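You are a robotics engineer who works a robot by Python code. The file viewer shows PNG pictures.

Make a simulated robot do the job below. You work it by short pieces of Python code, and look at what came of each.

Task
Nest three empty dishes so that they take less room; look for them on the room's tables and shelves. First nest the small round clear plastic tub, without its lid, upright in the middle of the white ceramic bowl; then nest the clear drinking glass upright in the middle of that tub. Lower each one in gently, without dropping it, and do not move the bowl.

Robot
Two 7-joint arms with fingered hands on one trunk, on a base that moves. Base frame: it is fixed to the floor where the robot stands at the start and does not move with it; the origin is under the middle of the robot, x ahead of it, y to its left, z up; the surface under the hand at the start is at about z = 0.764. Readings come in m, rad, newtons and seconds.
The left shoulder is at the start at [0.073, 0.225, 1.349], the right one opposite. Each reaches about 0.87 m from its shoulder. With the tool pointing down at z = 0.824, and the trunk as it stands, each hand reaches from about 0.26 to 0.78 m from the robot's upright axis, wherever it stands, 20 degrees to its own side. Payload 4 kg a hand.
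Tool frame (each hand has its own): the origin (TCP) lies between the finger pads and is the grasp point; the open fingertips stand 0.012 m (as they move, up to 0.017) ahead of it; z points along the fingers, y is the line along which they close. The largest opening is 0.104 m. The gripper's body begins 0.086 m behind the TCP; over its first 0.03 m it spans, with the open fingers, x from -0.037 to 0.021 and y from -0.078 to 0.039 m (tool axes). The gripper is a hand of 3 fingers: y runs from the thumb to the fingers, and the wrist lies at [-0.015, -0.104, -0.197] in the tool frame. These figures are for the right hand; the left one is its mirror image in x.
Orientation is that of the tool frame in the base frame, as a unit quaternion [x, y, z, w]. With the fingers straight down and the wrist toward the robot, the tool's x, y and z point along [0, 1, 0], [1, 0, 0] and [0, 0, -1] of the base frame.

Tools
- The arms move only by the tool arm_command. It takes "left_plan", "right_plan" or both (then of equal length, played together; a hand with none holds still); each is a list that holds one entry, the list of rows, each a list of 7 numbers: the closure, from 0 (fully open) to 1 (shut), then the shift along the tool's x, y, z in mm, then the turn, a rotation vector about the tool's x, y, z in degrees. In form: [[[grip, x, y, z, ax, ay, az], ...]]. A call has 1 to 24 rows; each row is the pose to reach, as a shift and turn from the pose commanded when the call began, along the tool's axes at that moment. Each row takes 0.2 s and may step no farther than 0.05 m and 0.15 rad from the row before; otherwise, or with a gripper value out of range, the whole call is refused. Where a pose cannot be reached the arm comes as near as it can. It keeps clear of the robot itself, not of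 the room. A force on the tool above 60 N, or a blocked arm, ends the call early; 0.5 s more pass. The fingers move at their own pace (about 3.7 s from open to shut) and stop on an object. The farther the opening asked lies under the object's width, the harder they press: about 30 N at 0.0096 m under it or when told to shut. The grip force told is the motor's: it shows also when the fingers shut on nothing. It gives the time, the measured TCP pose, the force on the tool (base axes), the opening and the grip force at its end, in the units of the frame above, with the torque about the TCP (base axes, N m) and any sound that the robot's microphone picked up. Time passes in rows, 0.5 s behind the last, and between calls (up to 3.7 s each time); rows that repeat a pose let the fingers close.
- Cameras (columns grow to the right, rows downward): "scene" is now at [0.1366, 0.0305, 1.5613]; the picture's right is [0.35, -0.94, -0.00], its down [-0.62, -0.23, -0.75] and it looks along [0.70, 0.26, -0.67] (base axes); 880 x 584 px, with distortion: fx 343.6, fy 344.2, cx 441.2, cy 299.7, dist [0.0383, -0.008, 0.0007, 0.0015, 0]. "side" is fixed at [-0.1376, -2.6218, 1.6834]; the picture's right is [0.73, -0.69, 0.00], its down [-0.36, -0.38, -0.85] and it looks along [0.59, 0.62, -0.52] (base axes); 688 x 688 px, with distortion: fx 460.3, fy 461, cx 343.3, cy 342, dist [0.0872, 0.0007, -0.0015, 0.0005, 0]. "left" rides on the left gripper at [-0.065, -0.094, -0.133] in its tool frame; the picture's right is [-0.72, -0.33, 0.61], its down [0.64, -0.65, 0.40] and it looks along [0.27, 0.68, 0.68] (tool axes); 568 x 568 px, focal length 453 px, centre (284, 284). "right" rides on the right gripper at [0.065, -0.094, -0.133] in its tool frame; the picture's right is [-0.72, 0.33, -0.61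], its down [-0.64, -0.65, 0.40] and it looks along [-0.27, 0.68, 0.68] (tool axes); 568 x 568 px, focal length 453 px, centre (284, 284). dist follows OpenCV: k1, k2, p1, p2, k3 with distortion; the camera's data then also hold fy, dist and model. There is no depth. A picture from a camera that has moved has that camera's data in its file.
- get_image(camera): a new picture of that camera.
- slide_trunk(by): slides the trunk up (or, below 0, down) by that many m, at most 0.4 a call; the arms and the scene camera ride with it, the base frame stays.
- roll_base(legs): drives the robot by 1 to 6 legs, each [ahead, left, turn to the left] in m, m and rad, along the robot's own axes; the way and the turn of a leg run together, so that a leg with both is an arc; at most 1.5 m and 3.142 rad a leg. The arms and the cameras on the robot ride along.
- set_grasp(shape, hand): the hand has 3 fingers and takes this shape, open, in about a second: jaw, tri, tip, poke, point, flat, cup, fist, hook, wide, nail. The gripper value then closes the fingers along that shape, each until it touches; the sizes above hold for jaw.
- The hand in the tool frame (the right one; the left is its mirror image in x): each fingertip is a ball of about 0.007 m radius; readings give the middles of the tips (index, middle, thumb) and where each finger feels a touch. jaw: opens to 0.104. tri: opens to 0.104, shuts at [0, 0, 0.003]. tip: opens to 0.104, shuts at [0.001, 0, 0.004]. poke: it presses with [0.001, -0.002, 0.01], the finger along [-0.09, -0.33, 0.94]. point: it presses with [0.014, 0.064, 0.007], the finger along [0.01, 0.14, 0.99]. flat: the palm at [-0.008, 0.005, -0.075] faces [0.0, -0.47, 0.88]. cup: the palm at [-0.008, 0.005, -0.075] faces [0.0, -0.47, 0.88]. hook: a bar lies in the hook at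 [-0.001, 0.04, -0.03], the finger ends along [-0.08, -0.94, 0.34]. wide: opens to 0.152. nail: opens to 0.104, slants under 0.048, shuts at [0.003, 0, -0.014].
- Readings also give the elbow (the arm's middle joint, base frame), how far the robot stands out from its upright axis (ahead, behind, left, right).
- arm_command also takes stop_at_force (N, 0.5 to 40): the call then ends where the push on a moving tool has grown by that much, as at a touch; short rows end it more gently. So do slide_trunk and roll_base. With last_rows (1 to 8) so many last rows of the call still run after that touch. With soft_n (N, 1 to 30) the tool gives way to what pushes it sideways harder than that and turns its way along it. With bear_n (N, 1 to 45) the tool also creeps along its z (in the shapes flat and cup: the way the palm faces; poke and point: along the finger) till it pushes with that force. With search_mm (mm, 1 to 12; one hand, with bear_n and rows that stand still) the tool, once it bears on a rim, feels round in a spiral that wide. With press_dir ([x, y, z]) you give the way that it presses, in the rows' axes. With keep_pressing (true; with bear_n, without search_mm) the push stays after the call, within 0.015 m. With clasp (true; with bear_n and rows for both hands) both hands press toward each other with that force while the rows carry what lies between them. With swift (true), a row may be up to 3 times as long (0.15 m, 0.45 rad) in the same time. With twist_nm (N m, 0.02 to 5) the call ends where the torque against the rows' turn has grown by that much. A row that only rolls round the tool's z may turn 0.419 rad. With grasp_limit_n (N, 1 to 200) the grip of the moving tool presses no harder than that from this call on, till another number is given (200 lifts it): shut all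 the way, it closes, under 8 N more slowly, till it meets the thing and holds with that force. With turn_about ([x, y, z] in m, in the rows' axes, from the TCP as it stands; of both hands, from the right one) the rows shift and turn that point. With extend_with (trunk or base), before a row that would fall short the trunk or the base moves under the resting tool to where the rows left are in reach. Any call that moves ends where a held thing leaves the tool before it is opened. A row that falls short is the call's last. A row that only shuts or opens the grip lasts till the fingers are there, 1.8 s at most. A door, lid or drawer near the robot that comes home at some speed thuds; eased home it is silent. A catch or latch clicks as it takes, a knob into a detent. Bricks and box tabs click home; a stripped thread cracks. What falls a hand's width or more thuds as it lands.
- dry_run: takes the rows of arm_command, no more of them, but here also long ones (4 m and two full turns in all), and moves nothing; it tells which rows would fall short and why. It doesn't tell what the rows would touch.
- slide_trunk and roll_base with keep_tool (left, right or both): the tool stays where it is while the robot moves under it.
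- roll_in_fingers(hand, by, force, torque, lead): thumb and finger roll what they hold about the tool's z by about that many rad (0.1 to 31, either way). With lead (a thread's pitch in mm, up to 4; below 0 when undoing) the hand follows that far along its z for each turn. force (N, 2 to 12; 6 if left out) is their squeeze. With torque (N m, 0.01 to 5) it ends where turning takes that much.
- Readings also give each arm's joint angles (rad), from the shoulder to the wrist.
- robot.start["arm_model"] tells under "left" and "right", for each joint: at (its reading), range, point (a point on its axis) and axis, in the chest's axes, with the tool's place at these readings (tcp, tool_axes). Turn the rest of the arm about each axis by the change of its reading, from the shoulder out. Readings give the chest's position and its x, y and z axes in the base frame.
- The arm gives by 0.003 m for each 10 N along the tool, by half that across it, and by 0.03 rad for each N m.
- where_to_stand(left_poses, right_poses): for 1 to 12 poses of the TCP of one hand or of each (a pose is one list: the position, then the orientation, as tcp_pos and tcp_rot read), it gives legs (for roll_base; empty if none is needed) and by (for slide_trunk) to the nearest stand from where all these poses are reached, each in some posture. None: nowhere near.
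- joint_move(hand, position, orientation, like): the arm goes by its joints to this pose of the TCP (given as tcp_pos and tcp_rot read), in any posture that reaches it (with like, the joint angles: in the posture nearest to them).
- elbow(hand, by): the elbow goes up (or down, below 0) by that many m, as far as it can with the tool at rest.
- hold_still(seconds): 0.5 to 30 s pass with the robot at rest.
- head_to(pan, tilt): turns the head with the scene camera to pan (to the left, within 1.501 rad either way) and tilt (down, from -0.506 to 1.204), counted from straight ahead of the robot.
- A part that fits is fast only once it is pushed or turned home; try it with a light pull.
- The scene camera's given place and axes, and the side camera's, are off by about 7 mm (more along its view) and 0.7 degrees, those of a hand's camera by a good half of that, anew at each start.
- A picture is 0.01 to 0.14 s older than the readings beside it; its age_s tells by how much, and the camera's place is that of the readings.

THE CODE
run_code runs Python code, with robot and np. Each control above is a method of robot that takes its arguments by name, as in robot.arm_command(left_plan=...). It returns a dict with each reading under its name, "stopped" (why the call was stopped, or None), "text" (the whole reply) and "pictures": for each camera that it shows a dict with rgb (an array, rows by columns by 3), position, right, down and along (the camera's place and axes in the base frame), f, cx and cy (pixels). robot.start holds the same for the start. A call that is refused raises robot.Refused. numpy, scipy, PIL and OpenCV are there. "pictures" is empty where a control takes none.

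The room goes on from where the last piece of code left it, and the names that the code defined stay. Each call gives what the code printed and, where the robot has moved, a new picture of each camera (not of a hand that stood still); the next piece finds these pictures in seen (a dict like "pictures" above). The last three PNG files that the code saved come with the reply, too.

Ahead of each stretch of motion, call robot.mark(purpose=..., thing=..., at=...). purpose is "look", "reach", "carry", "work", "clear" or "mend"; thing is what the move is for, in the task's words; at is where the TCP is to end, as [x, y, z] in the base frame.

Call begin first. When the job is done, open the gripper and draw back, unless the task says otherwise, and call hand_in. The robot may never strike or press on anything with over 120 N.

Request:
begin()

```text
The code runs in /workdir/runs/start0.
time_s: 0.0
left_tcp_pos: [0.4215, 0.129, 1.0888]
left_tcp_rot: [0.707, 0.707, -0.001, -0.001]
left_contact_force: [0.7, -1.0, -0.2]
left_torque: [-0.03, 0.0, -0.02]
left_width: 0.1037
left_gripper_force: 0.0
left_shape: jaw
left_fingertips: [[-0.0051, 0.0583, 0.0027], [0.0109, 0.0594, 0.0043], [0.0002, -0.059, 0.0024]]
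left_joint angles: [0.159, 0.157, -0.342, 2.485, -0.058, -1.977, 0.391]
left_elbow: [0.1496, 0.2621, 1.0421]
right_tcp_pos: [0.4503, -0.2616, 1.0555]
right_tcp_rot: [0.707, 0.707, 0.0, -0.001]
right_contact_force: [-0.7, -0.6, 0.0]
right_torque: [0.04, -0.02, -0.01]
right_width: 0.1033
right_gripper_force: 0.1
right_shape: jaw
right_fingertips: [[0.006, 0.0588, 0.0026], [-0.0114, 0.0594, 0.004], [0.0, -0.059, 0.002]]
right_joint angles: [0.009, 0.529, -0.017, 2.379, 0.407, -1.656, 0.387]
right_elbow: [0.1014, -0.3864, 1.0723]
trunk travel left (down, up): [-0.764, 0.176]
robot x, y, heading: [-0.0004, 0.0008, 0.003]
stands out: [0.526, 0.305, 0.33, 0.46]
chest position: [0.0027, -0.0012, 1.3479]
chest axes: [[1.0, 0.0, -0.0016], [0.0, 1.0, 0.0007], [0.0016, -0.0007, 1.0]]
head pan, tilt: [0.358, 0.728]
at 0 s; pictures: scene, right, left, side
```

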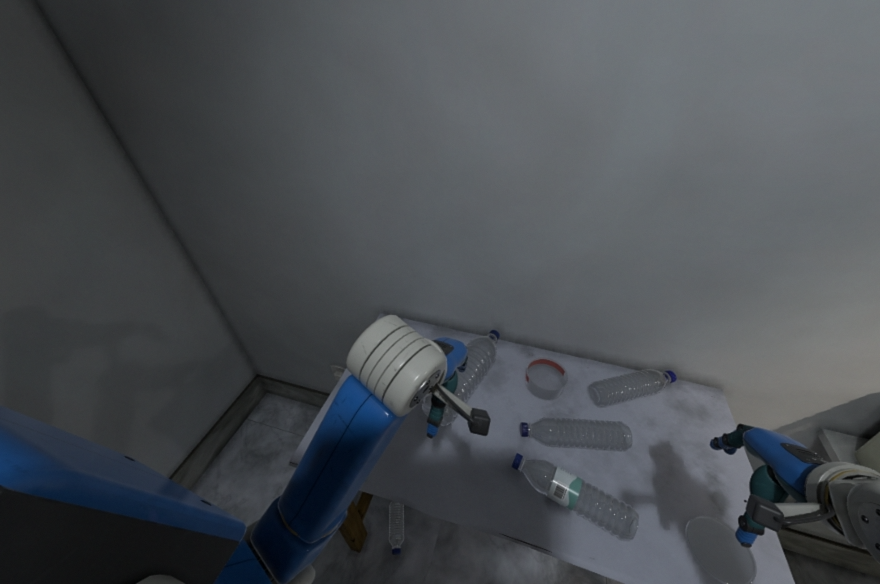

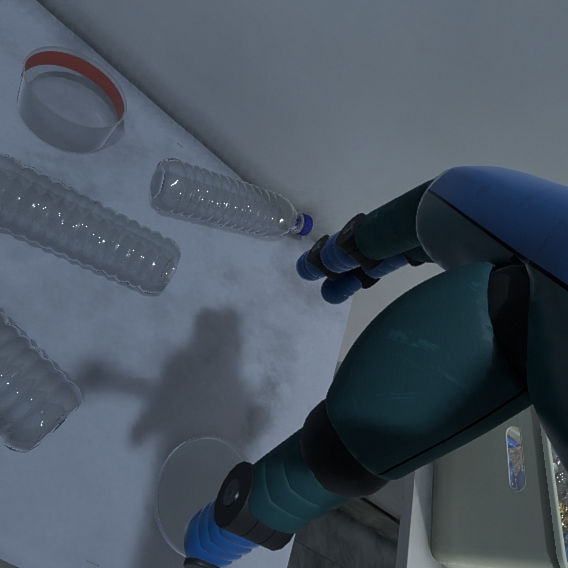

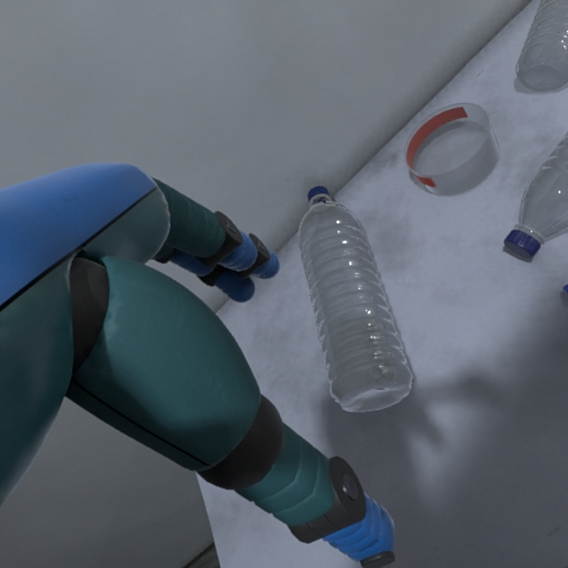

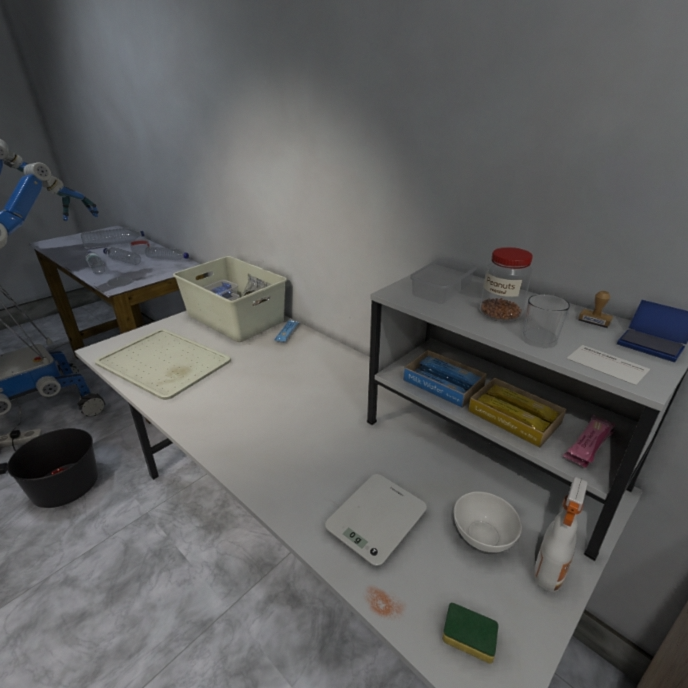

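```python
from PIL import Image
import cv2, pprint
S=robot.start
print(S.keys())
for k,v in S['pictures'].items():
    print(k,{a:b for a,b in v.items() if a!='rgb'})
pprint.pprint(S['arm_model'])
def crop(p,box,sc,name,gain=1.0):
    im=Image.fromarray(np.clip(p['rgb'].astype(float)*gain,0,255).astype(np.uint8)).crop(box)
    im=im.resize((int(im.width*sc),int(im.height*sc)),Image.BICUBIC); im.save(name)
P0=S['pictures']
crop(P0['side'],(380,220,688,600),3,'a.png',1.3)
crop(P0['scene'],(440,300,800,584),3,'b.png',1.5)
crop(P0['side'],(0,120,330,520),3,'c.png',1.5)
```

```text
dict_keys(['stopped', 'text', 'time_s', 'left_tcp_pos', 'left_tcp_rot', 'left_contact_force', 'left_torque', 'left_width', 'left_gripper_force', 'left_shape', 'left_fingertips', 'left_joint angles', 'left_elbow', 'right_tcp_pos', 'right_tcp_rot', 'right_contact_force', 'right_torque', 'right_width', 'right_gripper_force', 'right_shape', 'right_fingertips', 'right_joint angles', 'right_elbow', 'trunk travel left (down, up)', 'robot x, y, heading', 'stands out', 'chest position', 'chest axes', 'head pan, tilt', 'pictures', 'arm_model'])
scene {'position': array([0.1366, 0.0305, 1.5613]), 'right': array([ 0.351 , -0.9364, -0.0012]), 'down': array([-0.6242, -0.2331, -0.7457]), 'along': array([ 0.698 ,  0.2624, -0.6663]), 'f': 343.6, 'cx': 441.2, 'cy': 299.7, 'fy': 344.2, 'dist': array([ 0.0383, -0.008 ,  0.0007,  0.0015,  0.    ]), 'model': 'radial', 'age_s': 0.032}
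right {'position': array([ 0.3562, -0.1962,  1.1869]), 'right': array([ 0.326 , -0.7206,  0.6119]), 'down': array([-0.6537, -0.6394, -0.4046]), 'along': array([ 0.6829, -0.2682, -0.6795]), 'f': 452.9, 'cx': 284.0, 'cy': 284.0, 'age_s': 0.034}
left {'position': array([0.3282, 0.0647, 1.2209]), 'right': array([-0.3268, -0.7194, -0.6129]), 'down': array([-0.6532,  0.6406, -0.4035]), 'along': array([ 0.6829,  0.2686, -0.6794]), 'f': 452.9, 'cx': 284.0, 'cy': 284.0, 'age_s': 0.04}
side {'position': array([-0.1376, -2.6218,  1.6834]), 'right': array([ 0.7272, -0.6865,  0.    ]), 'down': array([-0.3574, -0.3786, -0.8538]), 'along': array([ 0.5861,  0.6208, -0.5206]), 'f': 460.3, 'cx': 343.3, 'cy': 342.0, 'fy': 461.0, 'dist': array([ 0.0872,  0.0007, -0.0015,  0.0005,  0.    ]), 'model': 'radial', 'age_s': 0.056}
{'left': {'at': [0.1583,
                 0.15743,
                 -0.34156,
                 2.48517,
                 -0.05725,
                 -1.97763,
                 0.39078],
          'axis': [[0.0005, -0.9555, -0.2949],
                   [0.9873, -0.0465, 0.1522],
                   [-0.1576, -0.1525, 0.9757],
                   [-0.3515, -0.9146, -0.1997],
                   [-0.4384, 0.3493, -0.8281],
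                   [-0.3036, -0.9248, -0.2293],
                   [-0.6035, 0.0004, 0.7974]],
          'point': [[0.0679, 0.1559, 0.0009],
                    [0.0712, 0.2258, 0.0011],
                    [0.0863, 0.2404, -0.0926],
                    [0.1493, 0.2634, -0.3084],
                    [0.219, 0.2215, -0.2393],
                    [0.3144, 0.1455, -0.0591],
                    [0.3476, 0.1455, -0.103]],
          'range': [[-1.15192, 2.96706],
                    [-0.40143, 2.56563],
                    [-2.56563, 2.56563],
                    [0.03491, 2.51327],
                    [-2.86234, 2.86234],
                    [-2.00713, 2.00713],
                    [-3.00197, 3.00197]],
          'slides': [False, False, False, False, False, False, False],
          'tcp': [0.4192, 0.1303, -0.2562],
          'tool_axes': [[-0.0001, 1.0, -0.0005],
                        [1.0, 0.0001, 0.0021],
                        [0.0021, -0.0005, -1.0]]},
 'right': {'at': [0.00855,
                  0.52971,
                  -0.01745,
                  2.37819,
                  0.40684,
                  -1.65579,
                  0.38834],
           'axis': [[-0.0005, -0.9551, 0.2961],
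                    [-0.9999, -0.0025, -0.0098],
                    [0.0097, -0.5058, -0.8626],
                    [0.0147, -0.8625, 0.5059],
                    [0.6843, 0.3776, 0.6239],
                    [0.302, -0.9254, 0.2289],
                    [0.6033, -0.0004, -0.7975]],
           'point': [[0.0679, -0.1541, 0.0011],
                     [0.0681, -0.2241, 0.0011],
                     [0.069, -0.2727, -0.0817],
                     [0.1012, -0.3855, -0.2749],
                     [0.1931, -0.3569, -0.2289],
                     [0.342, -0.2747, -0.0931],
                     [0.3752, -0.2747, -0.137]],
           'range': [[-1.15192, 2.96706],
                     [-0.40143, 2.56563],
                     [-2.56563, 2.56563],
                     [0.03491, 2.51327],
                     [-2.86234, 2.86234],
                     [-2.00713, 2.00713],
                     [-3.00197, 3.00197]],
           'slides': [False, False, False, False, False, False, False],
           'tcp': [0.4468, -0.2597, -0.2902],
           'tool_axes': [[-0.0001, 1.0, -0.0005],
                         [1.0, 0.0001, 0.0018],
                         [0.0018, -0.0005, -1.0]]}}
at 0 s; pictures: a.png, b.png, c.png
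```

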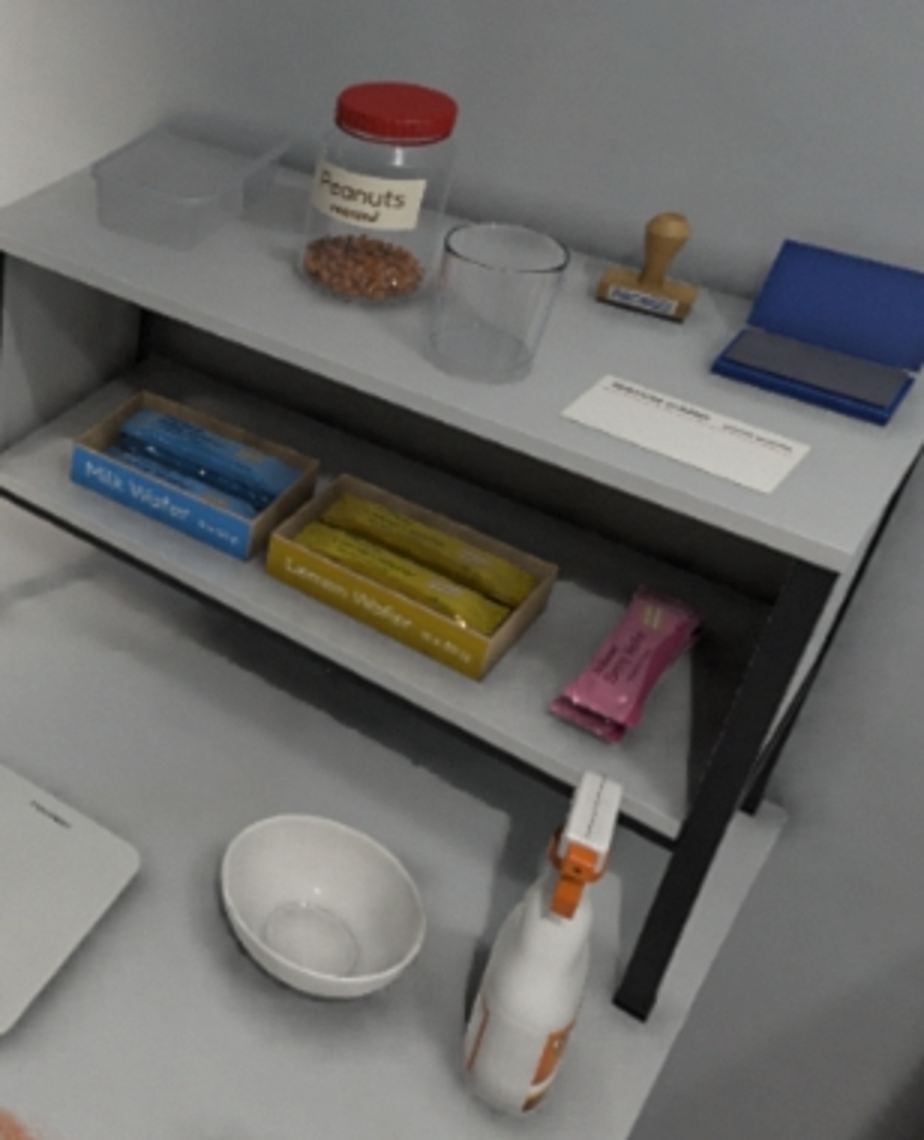

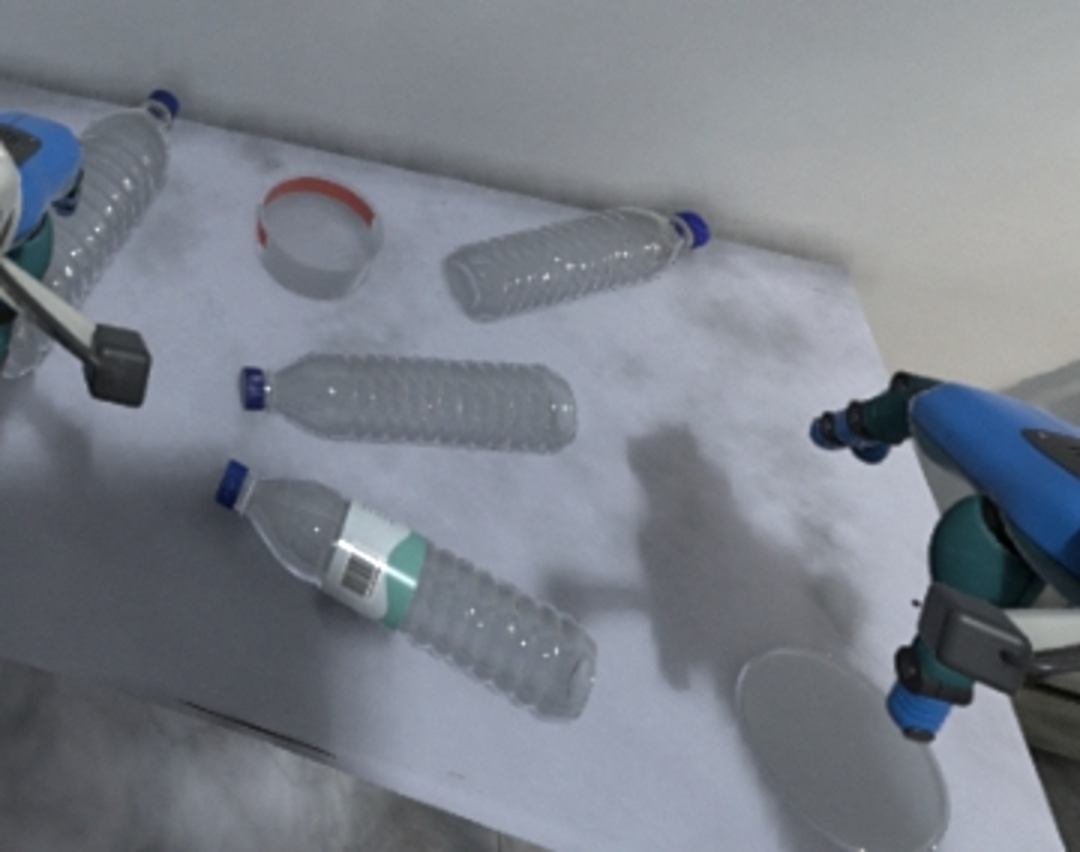

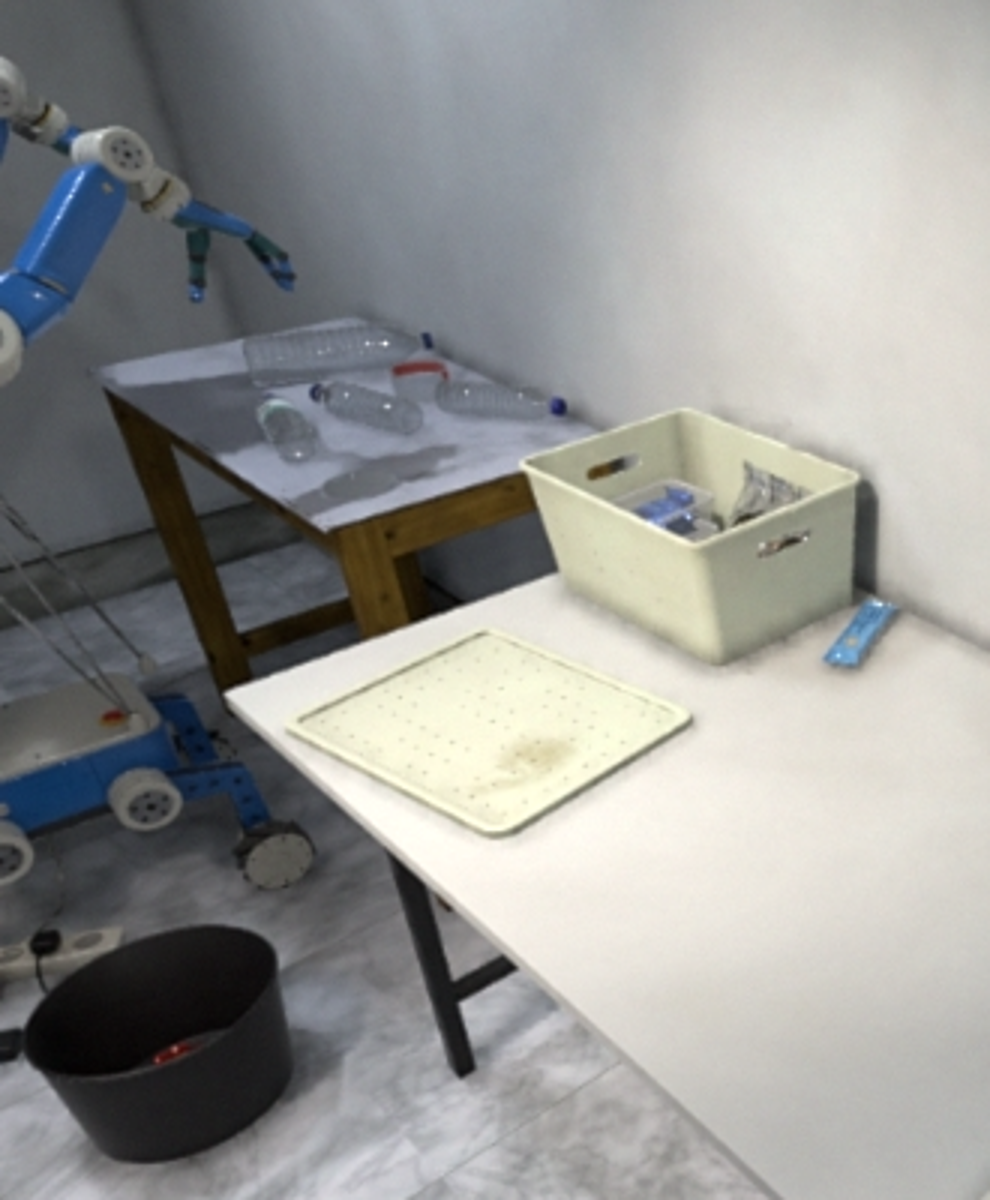

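```python
from scipy.spatial.transform import Rotation as Rot, Slerp
from scipy.optimize import least_squares
def KD(p):
    K=np.array([[p['f'],0,p['cx']],[0,p.get('fy',p['f']),p['cy']],[0,0,1.]]); D=np.array(p.get('dist',np.zeros(5)),float); return K,D
def RC(p): return np.array([p['right'],p['down'],p['along']],float)
def ray(p,u,v):
    K,D=KD(p); x=cv2.undistortPoints(np.array([[[u,v]]],float),K,D)[0,0]
    d=RC(p).T@np.array([x[0],x[1],1]); return np.array(p['position'],float),d/np.linalg.norm(d)
def onz(p,u,v,z):
    o,d=ray(p,u,v); return o+d*(z-o[2])/d[2]
def proj(p,X):
    K,D=KD(p); X=np.atleast_2d(np.array(X,float)); c=(X-np.array(p['position']))@RC(p).T
    return cv2.projectPoints(c,np.zeros(3),np.zeros(3),K,D)[0][:,0]
def tri(*obs):
    A=np.zeros((3,3));b=np.zeros(3);R=[ray(*o) for o in obs]
    for o,d in R:
        M=np.eye(3)-np.outer(d,d);A+=M;b+=M@o
    X=np.linalg.solve(A,b); return X,[np.linalg.norm(np.cross(X-o,d)) for o,d in R]
from PIL import ImageDraw
def cropg(p,box,sc,name,gain=1.0,step=20,curves=(),auto=False):
    a=p['rgb'].astype(float)[box[1]:box[3],box[0]:box[2]]
    if auto:
        lo,hi=np.percentile(a,0.5),np.percentile(a,99.7); a=(a-lo)/(hi-lo)*255
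    im=Image.fromarray(np.clip(a*gain,0,255).astype(np.uint8))
    im=im.resize((int(im.width*sc),int(im.height*sc)),Image.BICUBIC); d=ImageDraw.Draw(im)
    T=lambda u,v:((u-box[0]+.5)*sc,(v-box[1]+.5)*sc)
    if step:
        for u in range(-(-box[0]//step)*step,box[2],step):
            x=T(u,0)[0]; d.line([(x,0),(x,8)],fill='yellow'); d.text((x+2,8),str(u),fill='yellow')
            for v in range(-(-box[1]//step)*step,box[3],step):
                x,y=T(u,v); d.line([(x-2,y),(x+2,y)],fill='yellow'); d.line([(x,y-2),(x,y+2)],fill='yellow')
        for v in range(-(-box[1]//step)*step,box[3],step):
            y=T(0,v)[1]; d.line([(0,y),(8,y)],fill='yellow'); d.text((10,y-5),str(v),fill='yellow')
    for c,col in curves:
        for u,v in proj(p,c):
            x,y=T(u,v); d.ellipse([x-1,y-1,x+1,y+1],fill=col)
    im.save(name)
np.set_printoptions(precision=4,suppress=True)
cropg(P0['left'],(390,85,520,215),8,'a.png',auto=True,step=10)
cropg(P0['right'],(5,35,140,165),8,'b.png',auto=True,step=10)
cropg(P0['scene'],(515,350,580,410),14,'c.png',auto=True,step=10)
for uv in [(686,530),(756,570),(703,516),(735,584)]: print(onz(P0['scene'],*uv,0.766))
print(tri((P0['left'],451,150),(P0['right'],72,98),(P0['scene'],546,378)))
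```

```text
[ 0.5066 -0.3391  0.766 ]
[ 0.4832 -0.4455  0.766 ]
[ 0.5459 -0.3739  0.766 ]
[ 0.4466 -0.4059  0.766 ]
(array([ 0.7403, -0.0363,  0.7985]), [np.float64(0.004349003597922317), np.float64(0.0027137800960521223), np.float64(0.001749168303158156)])
at 0 s; pictures: a.png, b.png, c.png
```

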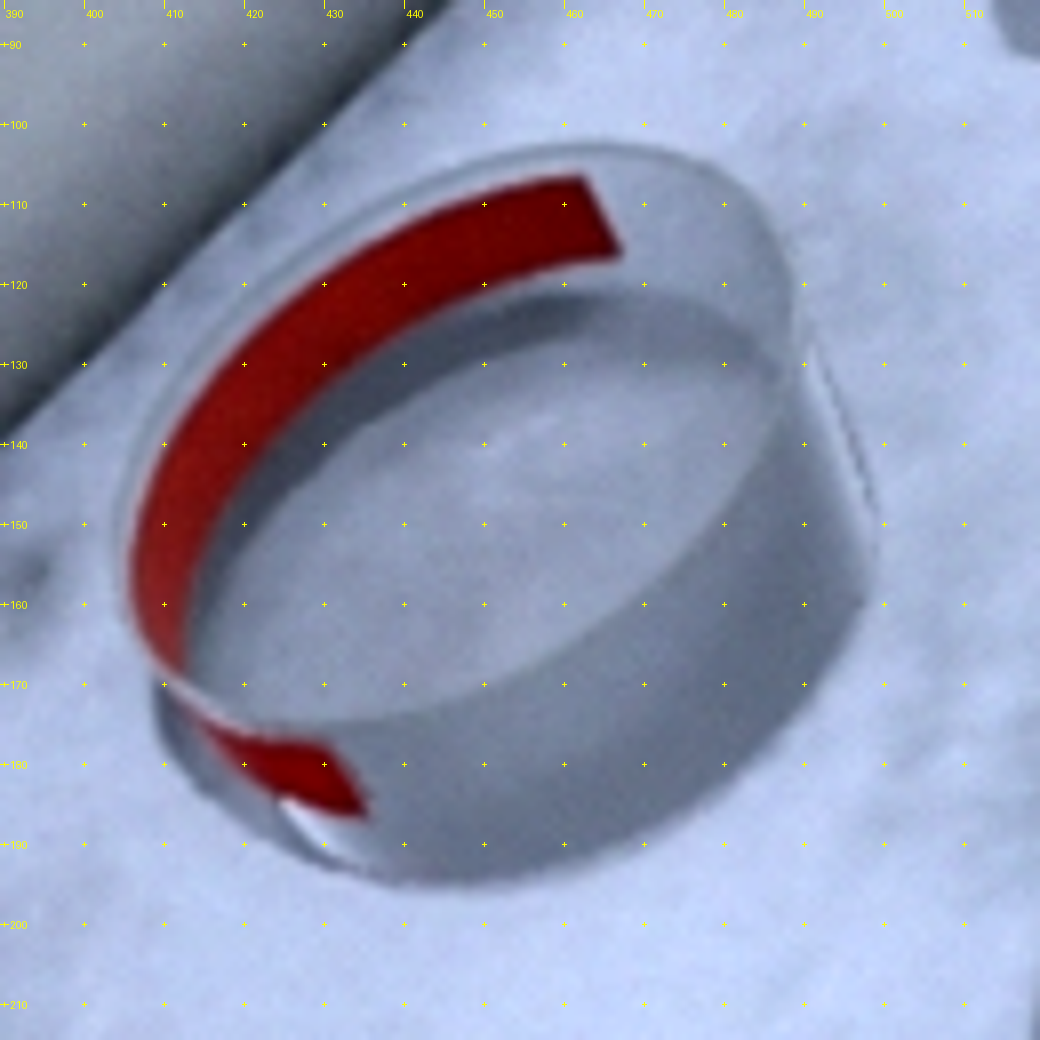

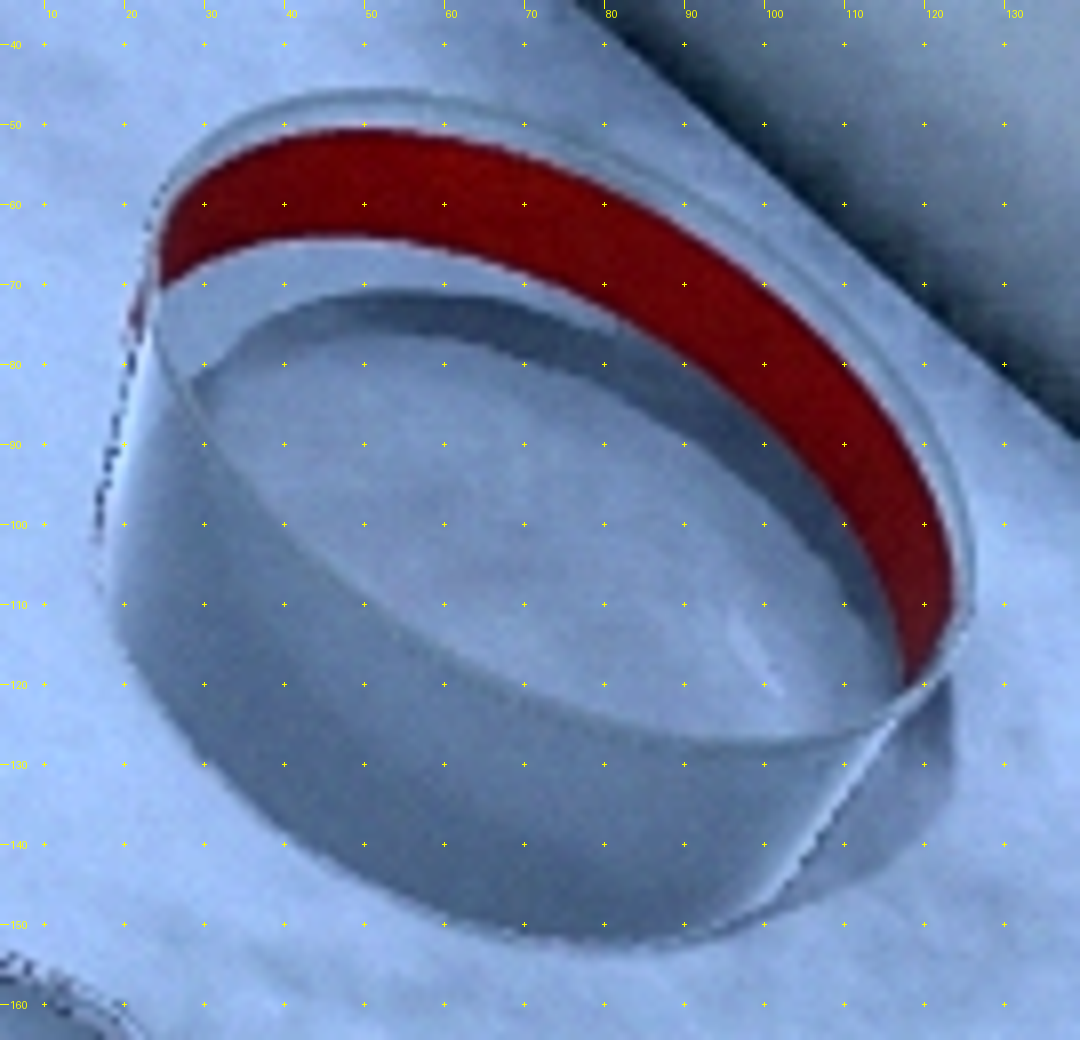

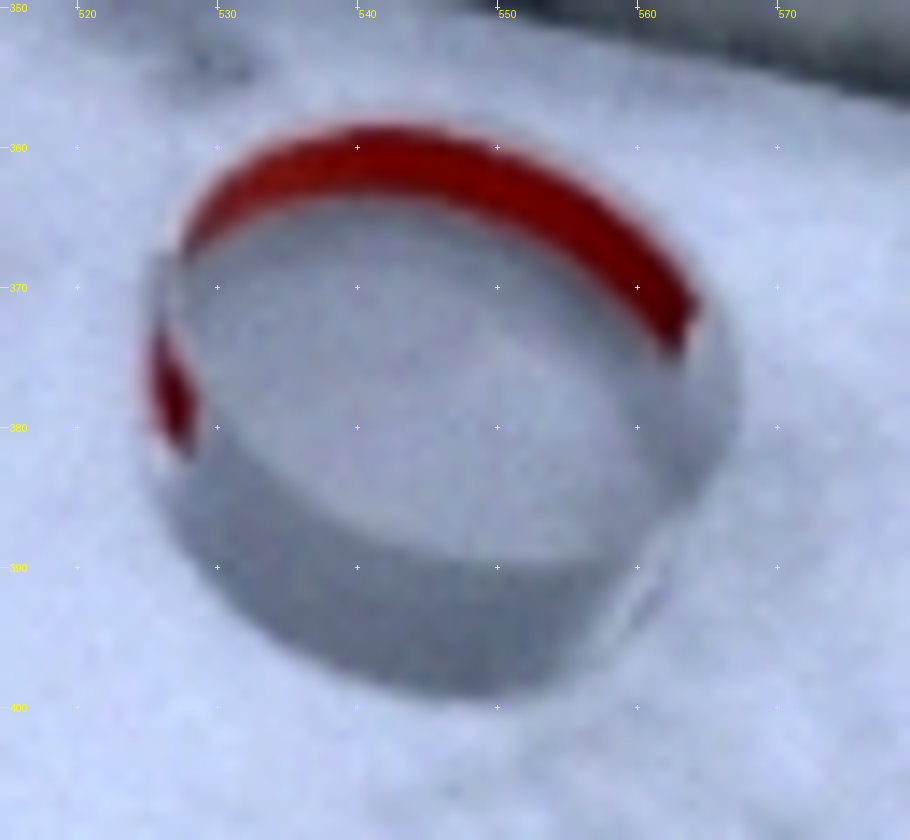

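```python
def cp(box,sc,pts): return [(x/sc+box[0]-.5,y/sc+box[1]-.5) for x,y in pts]
def circ(c,r,n=72):
    t=np.linspace(0,2*np.pi,n,endpoint=False); return np.c_[c[0]+r*np.cos(t),c[1]+r*np.sin(t),np.full(n,c[2])]
def fitcirc(obs,x0,zfix=None):
    def f(x):
        z=x[2] if zfix is None else zfix
        return [np.linalg.norm(onz(p,u,v,z)[:2]-x[:2])-x[3] for p,pts in obs for u,v in pts]+([0] if zfix is None else [x[2]-zfix])
    s=least_squares(f,x0); return s.x,np.sqrt(np.mean(s.fun**2))
L=cp((390,85),8,[(600,146),(700,162),(770,222),(793,300),(775,410),(700,530),(600,625),(480,690),(340,722),(240,720),(150,665),(116,550),(140,440),(220,325),(330,232),(460,168)])
R_=cp((5,35),8,[(370,92),(500,110),(640,170),(800,290),(920,430),(972,560),(950,655),(860,728),(750,745),(600,722),(450,660),(310,555),(200,420),(152,300),(165,190),(250,118)])
Sc=cp((515,350),14,[(385,112),(520,140),(660,240),(738,370),(710,490),(600,555),(500,565),(380,540),(260,470),(180,350),(180,240),(260,150)])
print(fitcirc([(P0['left'],L),(P0['right'],R_)],[.74,-.036,.81,.055]))
print(fitcirc([(P0['left'],L),(P0['right'],R_),(P0['scene'],Sc)],[.74,-.036,.81,.055]))
for z in (0.80,0.81,0.82):
  for n,pts in (('left',L),('right',R_),('scene',Sc)): print(z,n,fitcirc([(P0[n],pts)],[.74,-.036,.81,.055],z))
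# corners of the band
print(tri((P0['left'],*cp((390,85),8,[(583,176)])[0]),(P0['scene'],*cp((515,350),14,[(700,300)])[0])))
sd=P0['side']
print('table1 corners', [onz(sd,*uv,0.764) for uv in [(31,243),(107,297),(120,226)]])
print([onz(P0['scene'],*uv,0.764) for uv in [(723,390),(795,583),(600,580),(440,520),(600,360)]])
for z in (0.72,0.76,0.8):
    print(z,'table2',[onz(sd,*uv,z) for uv in [(75,351),(440,687),(642,490),(545,687)]],'bowl',onz(sd,487,520,z+.06))
print('bin',[onz(sd,*uv,0) for uv in [(50,506),(96,480),(25,495)]], 'strip',[onz(sd,*uv,0.02) for uv in [(40,433),(0,442),(0,470)]],'wheel',onz(sd,92,416,0))
cropg(sd,(440,470,540,570),10,'a.png',auto=True,step=10)
cropg(sd,(490,270,590,370),10,'b.png',auto=True,step=10)
```

```text
(array([ 0.7404, -0.036 ,  0.8173,  0.0501]), np.float64(0.0018807379559832547))
(array([ 0.7429, -0.0356,  0.8155,  0.0504]), np.float64(0.001872007661510624))
0.8 left (array([ 0.7554, -0.0403,  0.8   ,  0.0519]), np.float64(0.00030572165642467895))
0.8 right (array([ 0.7611, -0.0288,  0.8   ,  0.0527]), np.float64(0.000730009089104128))
0.8 scene (array([ 0.7572, -0.0363,  0.8   ,  0.0519]), np.float64(0.0006904353744974702))
0.81 left (array([ 0.7453, -0.0378,  0.81  ,  0.0507]), np.float64(0.0002984581340574754))
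0.81 right (array([ 0.7507, -0.0331,  0.81  ,  0.0513]), np.float64(0.0007111409296545173))
0.81 scene (array([ 0.7491, -0.0355,  0.81  ,  0.0512]), np.float64(0.0006813662115590835))
0.82 left (array([ 0.7351, -0.0353,  0.82  ,  0.0494]), np.float64(0.00029119461169053984))
0.82 right (array([ 0.7402, -0.0374,  0.82  ,  0.0499]), np.float64(0.0006922727702050424))
0.82 scene (array([ 0.7409, -0.0346,  0.82  ,  0.0505]), np.float64(0.0006722970486207043))
(array([ 0.7823, -0.0819,  0.7963]), [np.float64(0.002751320196622262), np.float64(0.0027513201966220396)])
table1 corners [array([0.3565, 0.4328, 0.764 ]), array([ 0.3958, -0.5264,  0.764 ]), array([0.8351, 0.4447, 0.764 ])]
[array([ 0.8979, -0.476 ,  0.764 ]), array([ 0.4875, -0.5047,  0.764 ]), array([ 0.3659, -0.1862,  0.764 ]), array([0.3492, 0.1141, 0.764 ]), array([ 0.8881, -0.1758,  0.764 ])]
0.72 table2 [array([ 0.161 , -0.8232,  0.72  ]), array([ 0.2676, -2.4413,  0.72  ]), array([ 1.0029, -2.5278,  0.72  ]), array([ 0.4049, -2.5634,  0.72  ])] bowl [ 0.5828 -2.3358  0.78  ]
0.76 table2 [array([ 0.1486, -0.8979,  0.76  ]), array([ 0.2507, -2.4488,  0.76  ]), array([ 0.9556, -2.5317,  0.76  ]), array([ 0.3824, -2.5659,  0.76  ])] bowl [ 0.5509 -2.3484  0.82  ]
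0.8 table2 [array([ 0.1362, -0.9726,  0.8   ]), array([ 0.2339, -2.4563,  0.8   ]), array([ 0.9082, -2.5356,  0.8   ]), array([ 0.3599, -2.5683,  0.8   ])] bowl [ 0.519  -2.3611  0.86  ]
bin [array([-0.099 , -0.7343, -0.    ]), array([ 0.0868, -0.7205, -0.    ]), array([-0.1562, -0.5936,  0.    ])] strip [array([-0.0019, -0.2257,  0.02  ]), array([-0.153 , -0.1648,  0.02  ]), array([-0.1955, -0.3769,  0.02  ])] wheel [ 0.23   -0.2383  0.    ]
at 0 s; pictures: a.png, b.png
```

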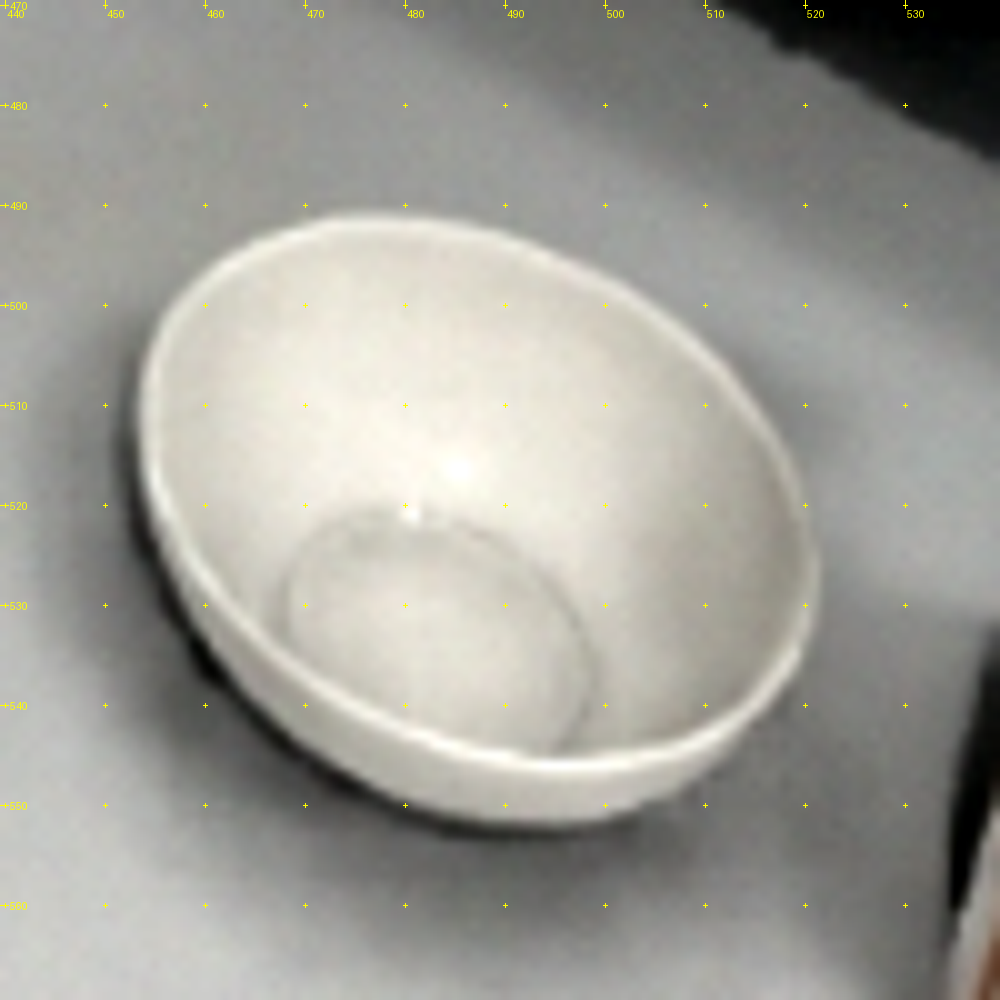

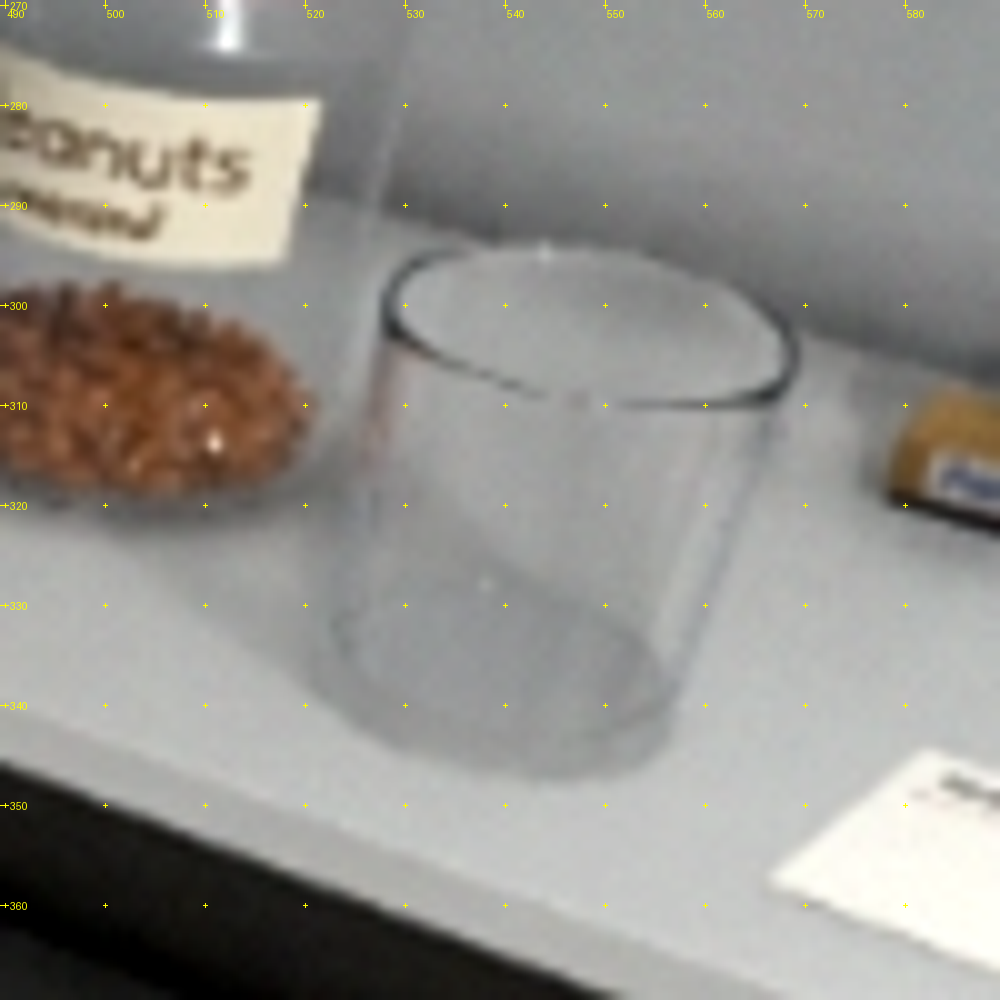

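```python
cropg(sd,(0,330,170,520),6,'a.png',auto=True,step=20)
robot.mark(purpose="look",thing="the way to the white ceramic bowl",at=list(S['right_tcp_pos']))
r=robot.head_to(pan=-1.45,tilt=0.8)
print(r['text'])
```

```text
time_s: 2.2
left_tcp_pos: [0.4214, 0.1287, 1.0886]
left_tcp_rot: [0.707, 0.707, 0.0, -0.002]
left_contact_force: [-0.4, -0.1, -0.7]
left_torque: [-0.02, -0.03, 0.02]
left_width: 0.1037
left_gripper_force: 0.1
left_shape: jaw
left_fingertips: [[-0.0051, 0.0583, 0.0027], [0.0109, 0.0594, 0.0043], [0.0002, -0.059, 0.0024]]
left_joint angles: [0.159, 0.157, -0.342, 2.485, -0.058, -1.979, 0.391]
left_elbow: [0.1496, 0.2621, 1.0421]
right_tcp_pos: [0.45, -0.2618, 1.0556]
right_tcp_rot: [0.707, 0.707, 0.0, -0.001]
right_contact_force: [-0.4, 0.4, 0.3]
right_torque: [0.0, -0.01, 0.01]
right_width: 0.1033
right_gripper_force: 0.1
right_shape: jaw
right_fingertips: [[0.006, 0.0588, 0.0026], [-0.0114, 0.0594, 0.004], [0.0, -0.059, 0.002]]
right_joint angles: [0.009, 0.531, -0.016, 2.379, 0.408, -1.656, 0.389]
right_elbow: [0.1014, -0.3864, 1.0723]
trunk travel left (down, up): [-0.764, 0.176]
robot x, y, heading: [-0.0004, 0.0008, 0.003]
stands out: [0.526, 0.305, 0.33, 0.46]
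chest position: [0.0027, -0.0013, 1.3479]
chest axes: [[1.0, 0.0, -0.0015], [0.0, 1.0, 0.0007], [0.0015, -0.0007, 1.0]]
head pan, tilt: [-1.45, 0.798]
at 2 s; pictures: scene, side, a.png
```

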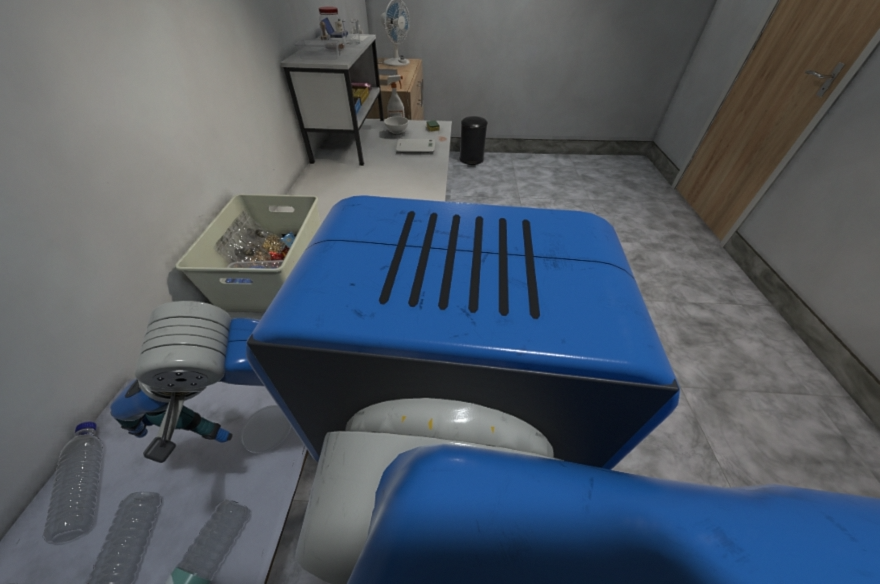

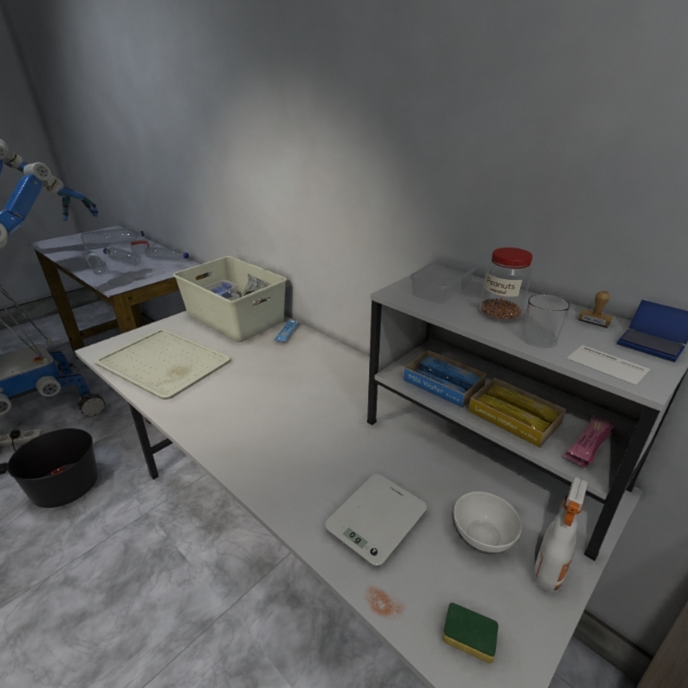

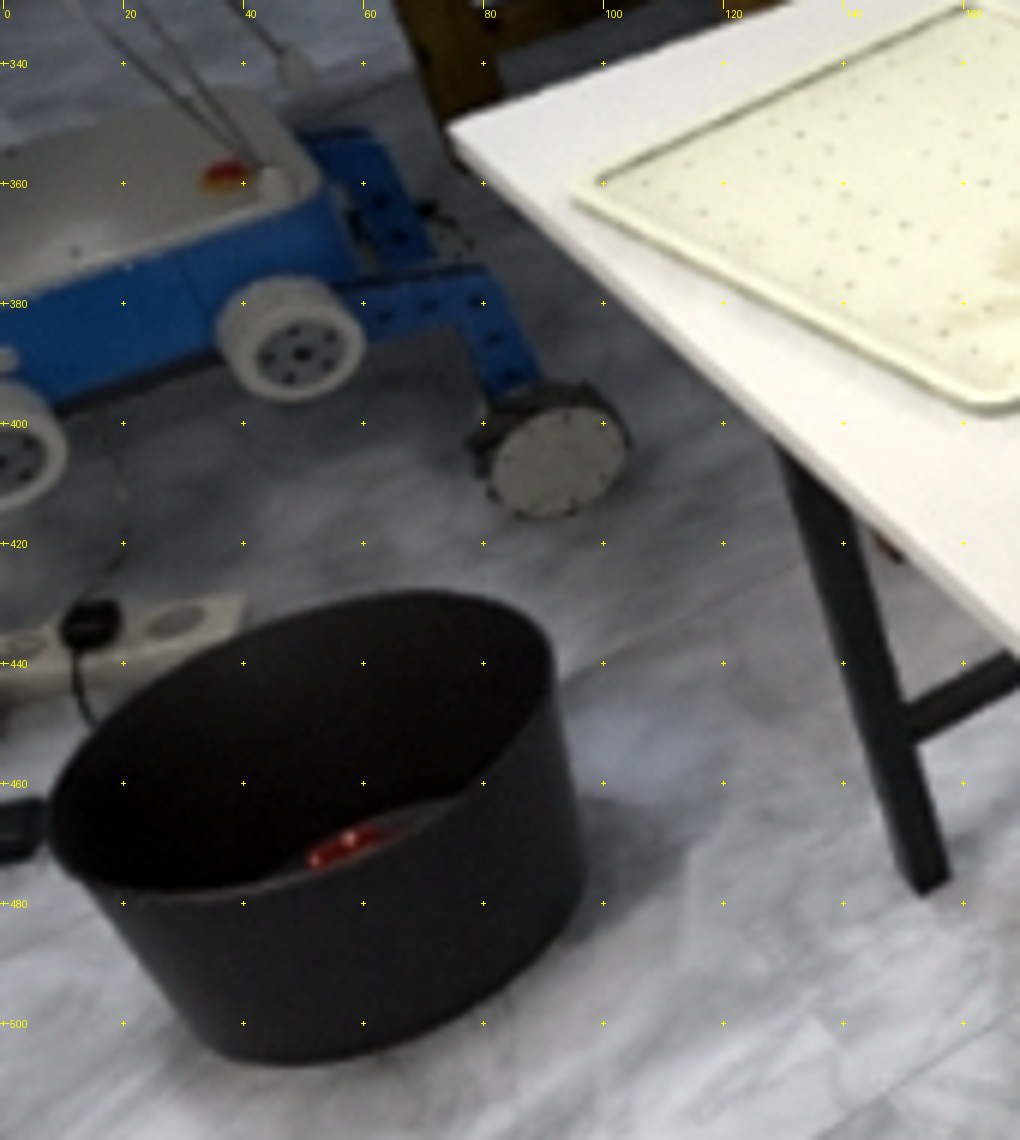

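```python
P1=dict(seen); sc=P1['scene']
print({a:b for a,b in sc.items() if a!='rgb'})
print('walls',[onz(sc,*uv,0) for uv in [(645,154),(674,188),(724,247),(879,425),(500,152)]])
print('pedal bin',onz(sc,472,166,0))
print('left wall',[onz(P0['scene'],*uv,0) for uv in [(266,391),(190,488)]],'bottle',[onz(P0['scene'],*uv,0.03) for uv in [(396,552),(396,503)]],'leg',onz(P0['scene'],355,548,0))
print('bowl',tri((sc,396,121),(sd,487,518)))
print('shelf corner',tri((sc,349,67),(sd,370,295)), tri((sc,375,35),(sd,663,404)))
print('shelf foot',tri((sc,362,165),(sd,371,423)))
print('sponge',tri((sc,433,124),(sd,471,629)))
cropg(sc,(270,0,500,180),5,'a.png',auto=True,step=20)
cropg(sd,(360,230,688,440),3.5,'b.png',auto=True,step=20)
```

```text
{'position': array([ 0.0628, -0.087 ,  1.5552]), 'right': array([-0.9927, -0.1207,  0.0014]), 'down': array([-0.0875,  0.7112, -0.6976]), 'along': array([ 0.0832, -0.6926, -0.7165]), 'f': 343.6, 'cx': 441.2, 'cy': 299.7, 'fy': 344.2, 'dist': array([ 0.0383, -0.008 ,  0.0007,  0.0015,  0.    ]), 'model': 'radial', 'age_s': 0.04}
walls [array([-1.6098, -3.9556,  0.    ]), array([-1.6633, -3.2369,  0.    ]), array([-1.7208, -2.3688,  0.    ]), array([-1.8146, -1.0498,  0.    ]), array([-0.1146, -3.8576,  0.    ])]
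pedal bin [ 0.1629 -3.4915  0.    ]
left wall [array([0.7837, 1.2528, 0.    ]), array([0.3038, 1.2162, 0.    ])] bottle [array([0.3958, 0.3061, 0.03  ]), array([0.5379, 0.3764, 0.03  ])] leg [ 0.3587  0.4606 -0.    ]
bowl (array([ 0.6071, -2.3297,  0.7775]), [np.float64(0.013709217291169851), np.float64(0.013709217291169942)])
shelf corner (array([ 0.6888, -1.8557,  1.1544]), [np.float64(0.008643670433230445), np.float64(0.008643670433230027)]) (array([ 0.7383, -2.5253,  1.1599]), [np.float64(0.013824932120710847), np.float64(0.013824932120710398)])
shelf foot (array([ 0.7057, -1.8672,  0.7053]), [np.float64(0.012075851260505277), np.float64(0.012075851260505324)])
sponge (array([ 0.3912, -2.4298,  0.7391]), [np.float64(0.010742259264222436), np.float64(0.01074225926422232)])
at 2 s; pictures: a.png, b.png
```

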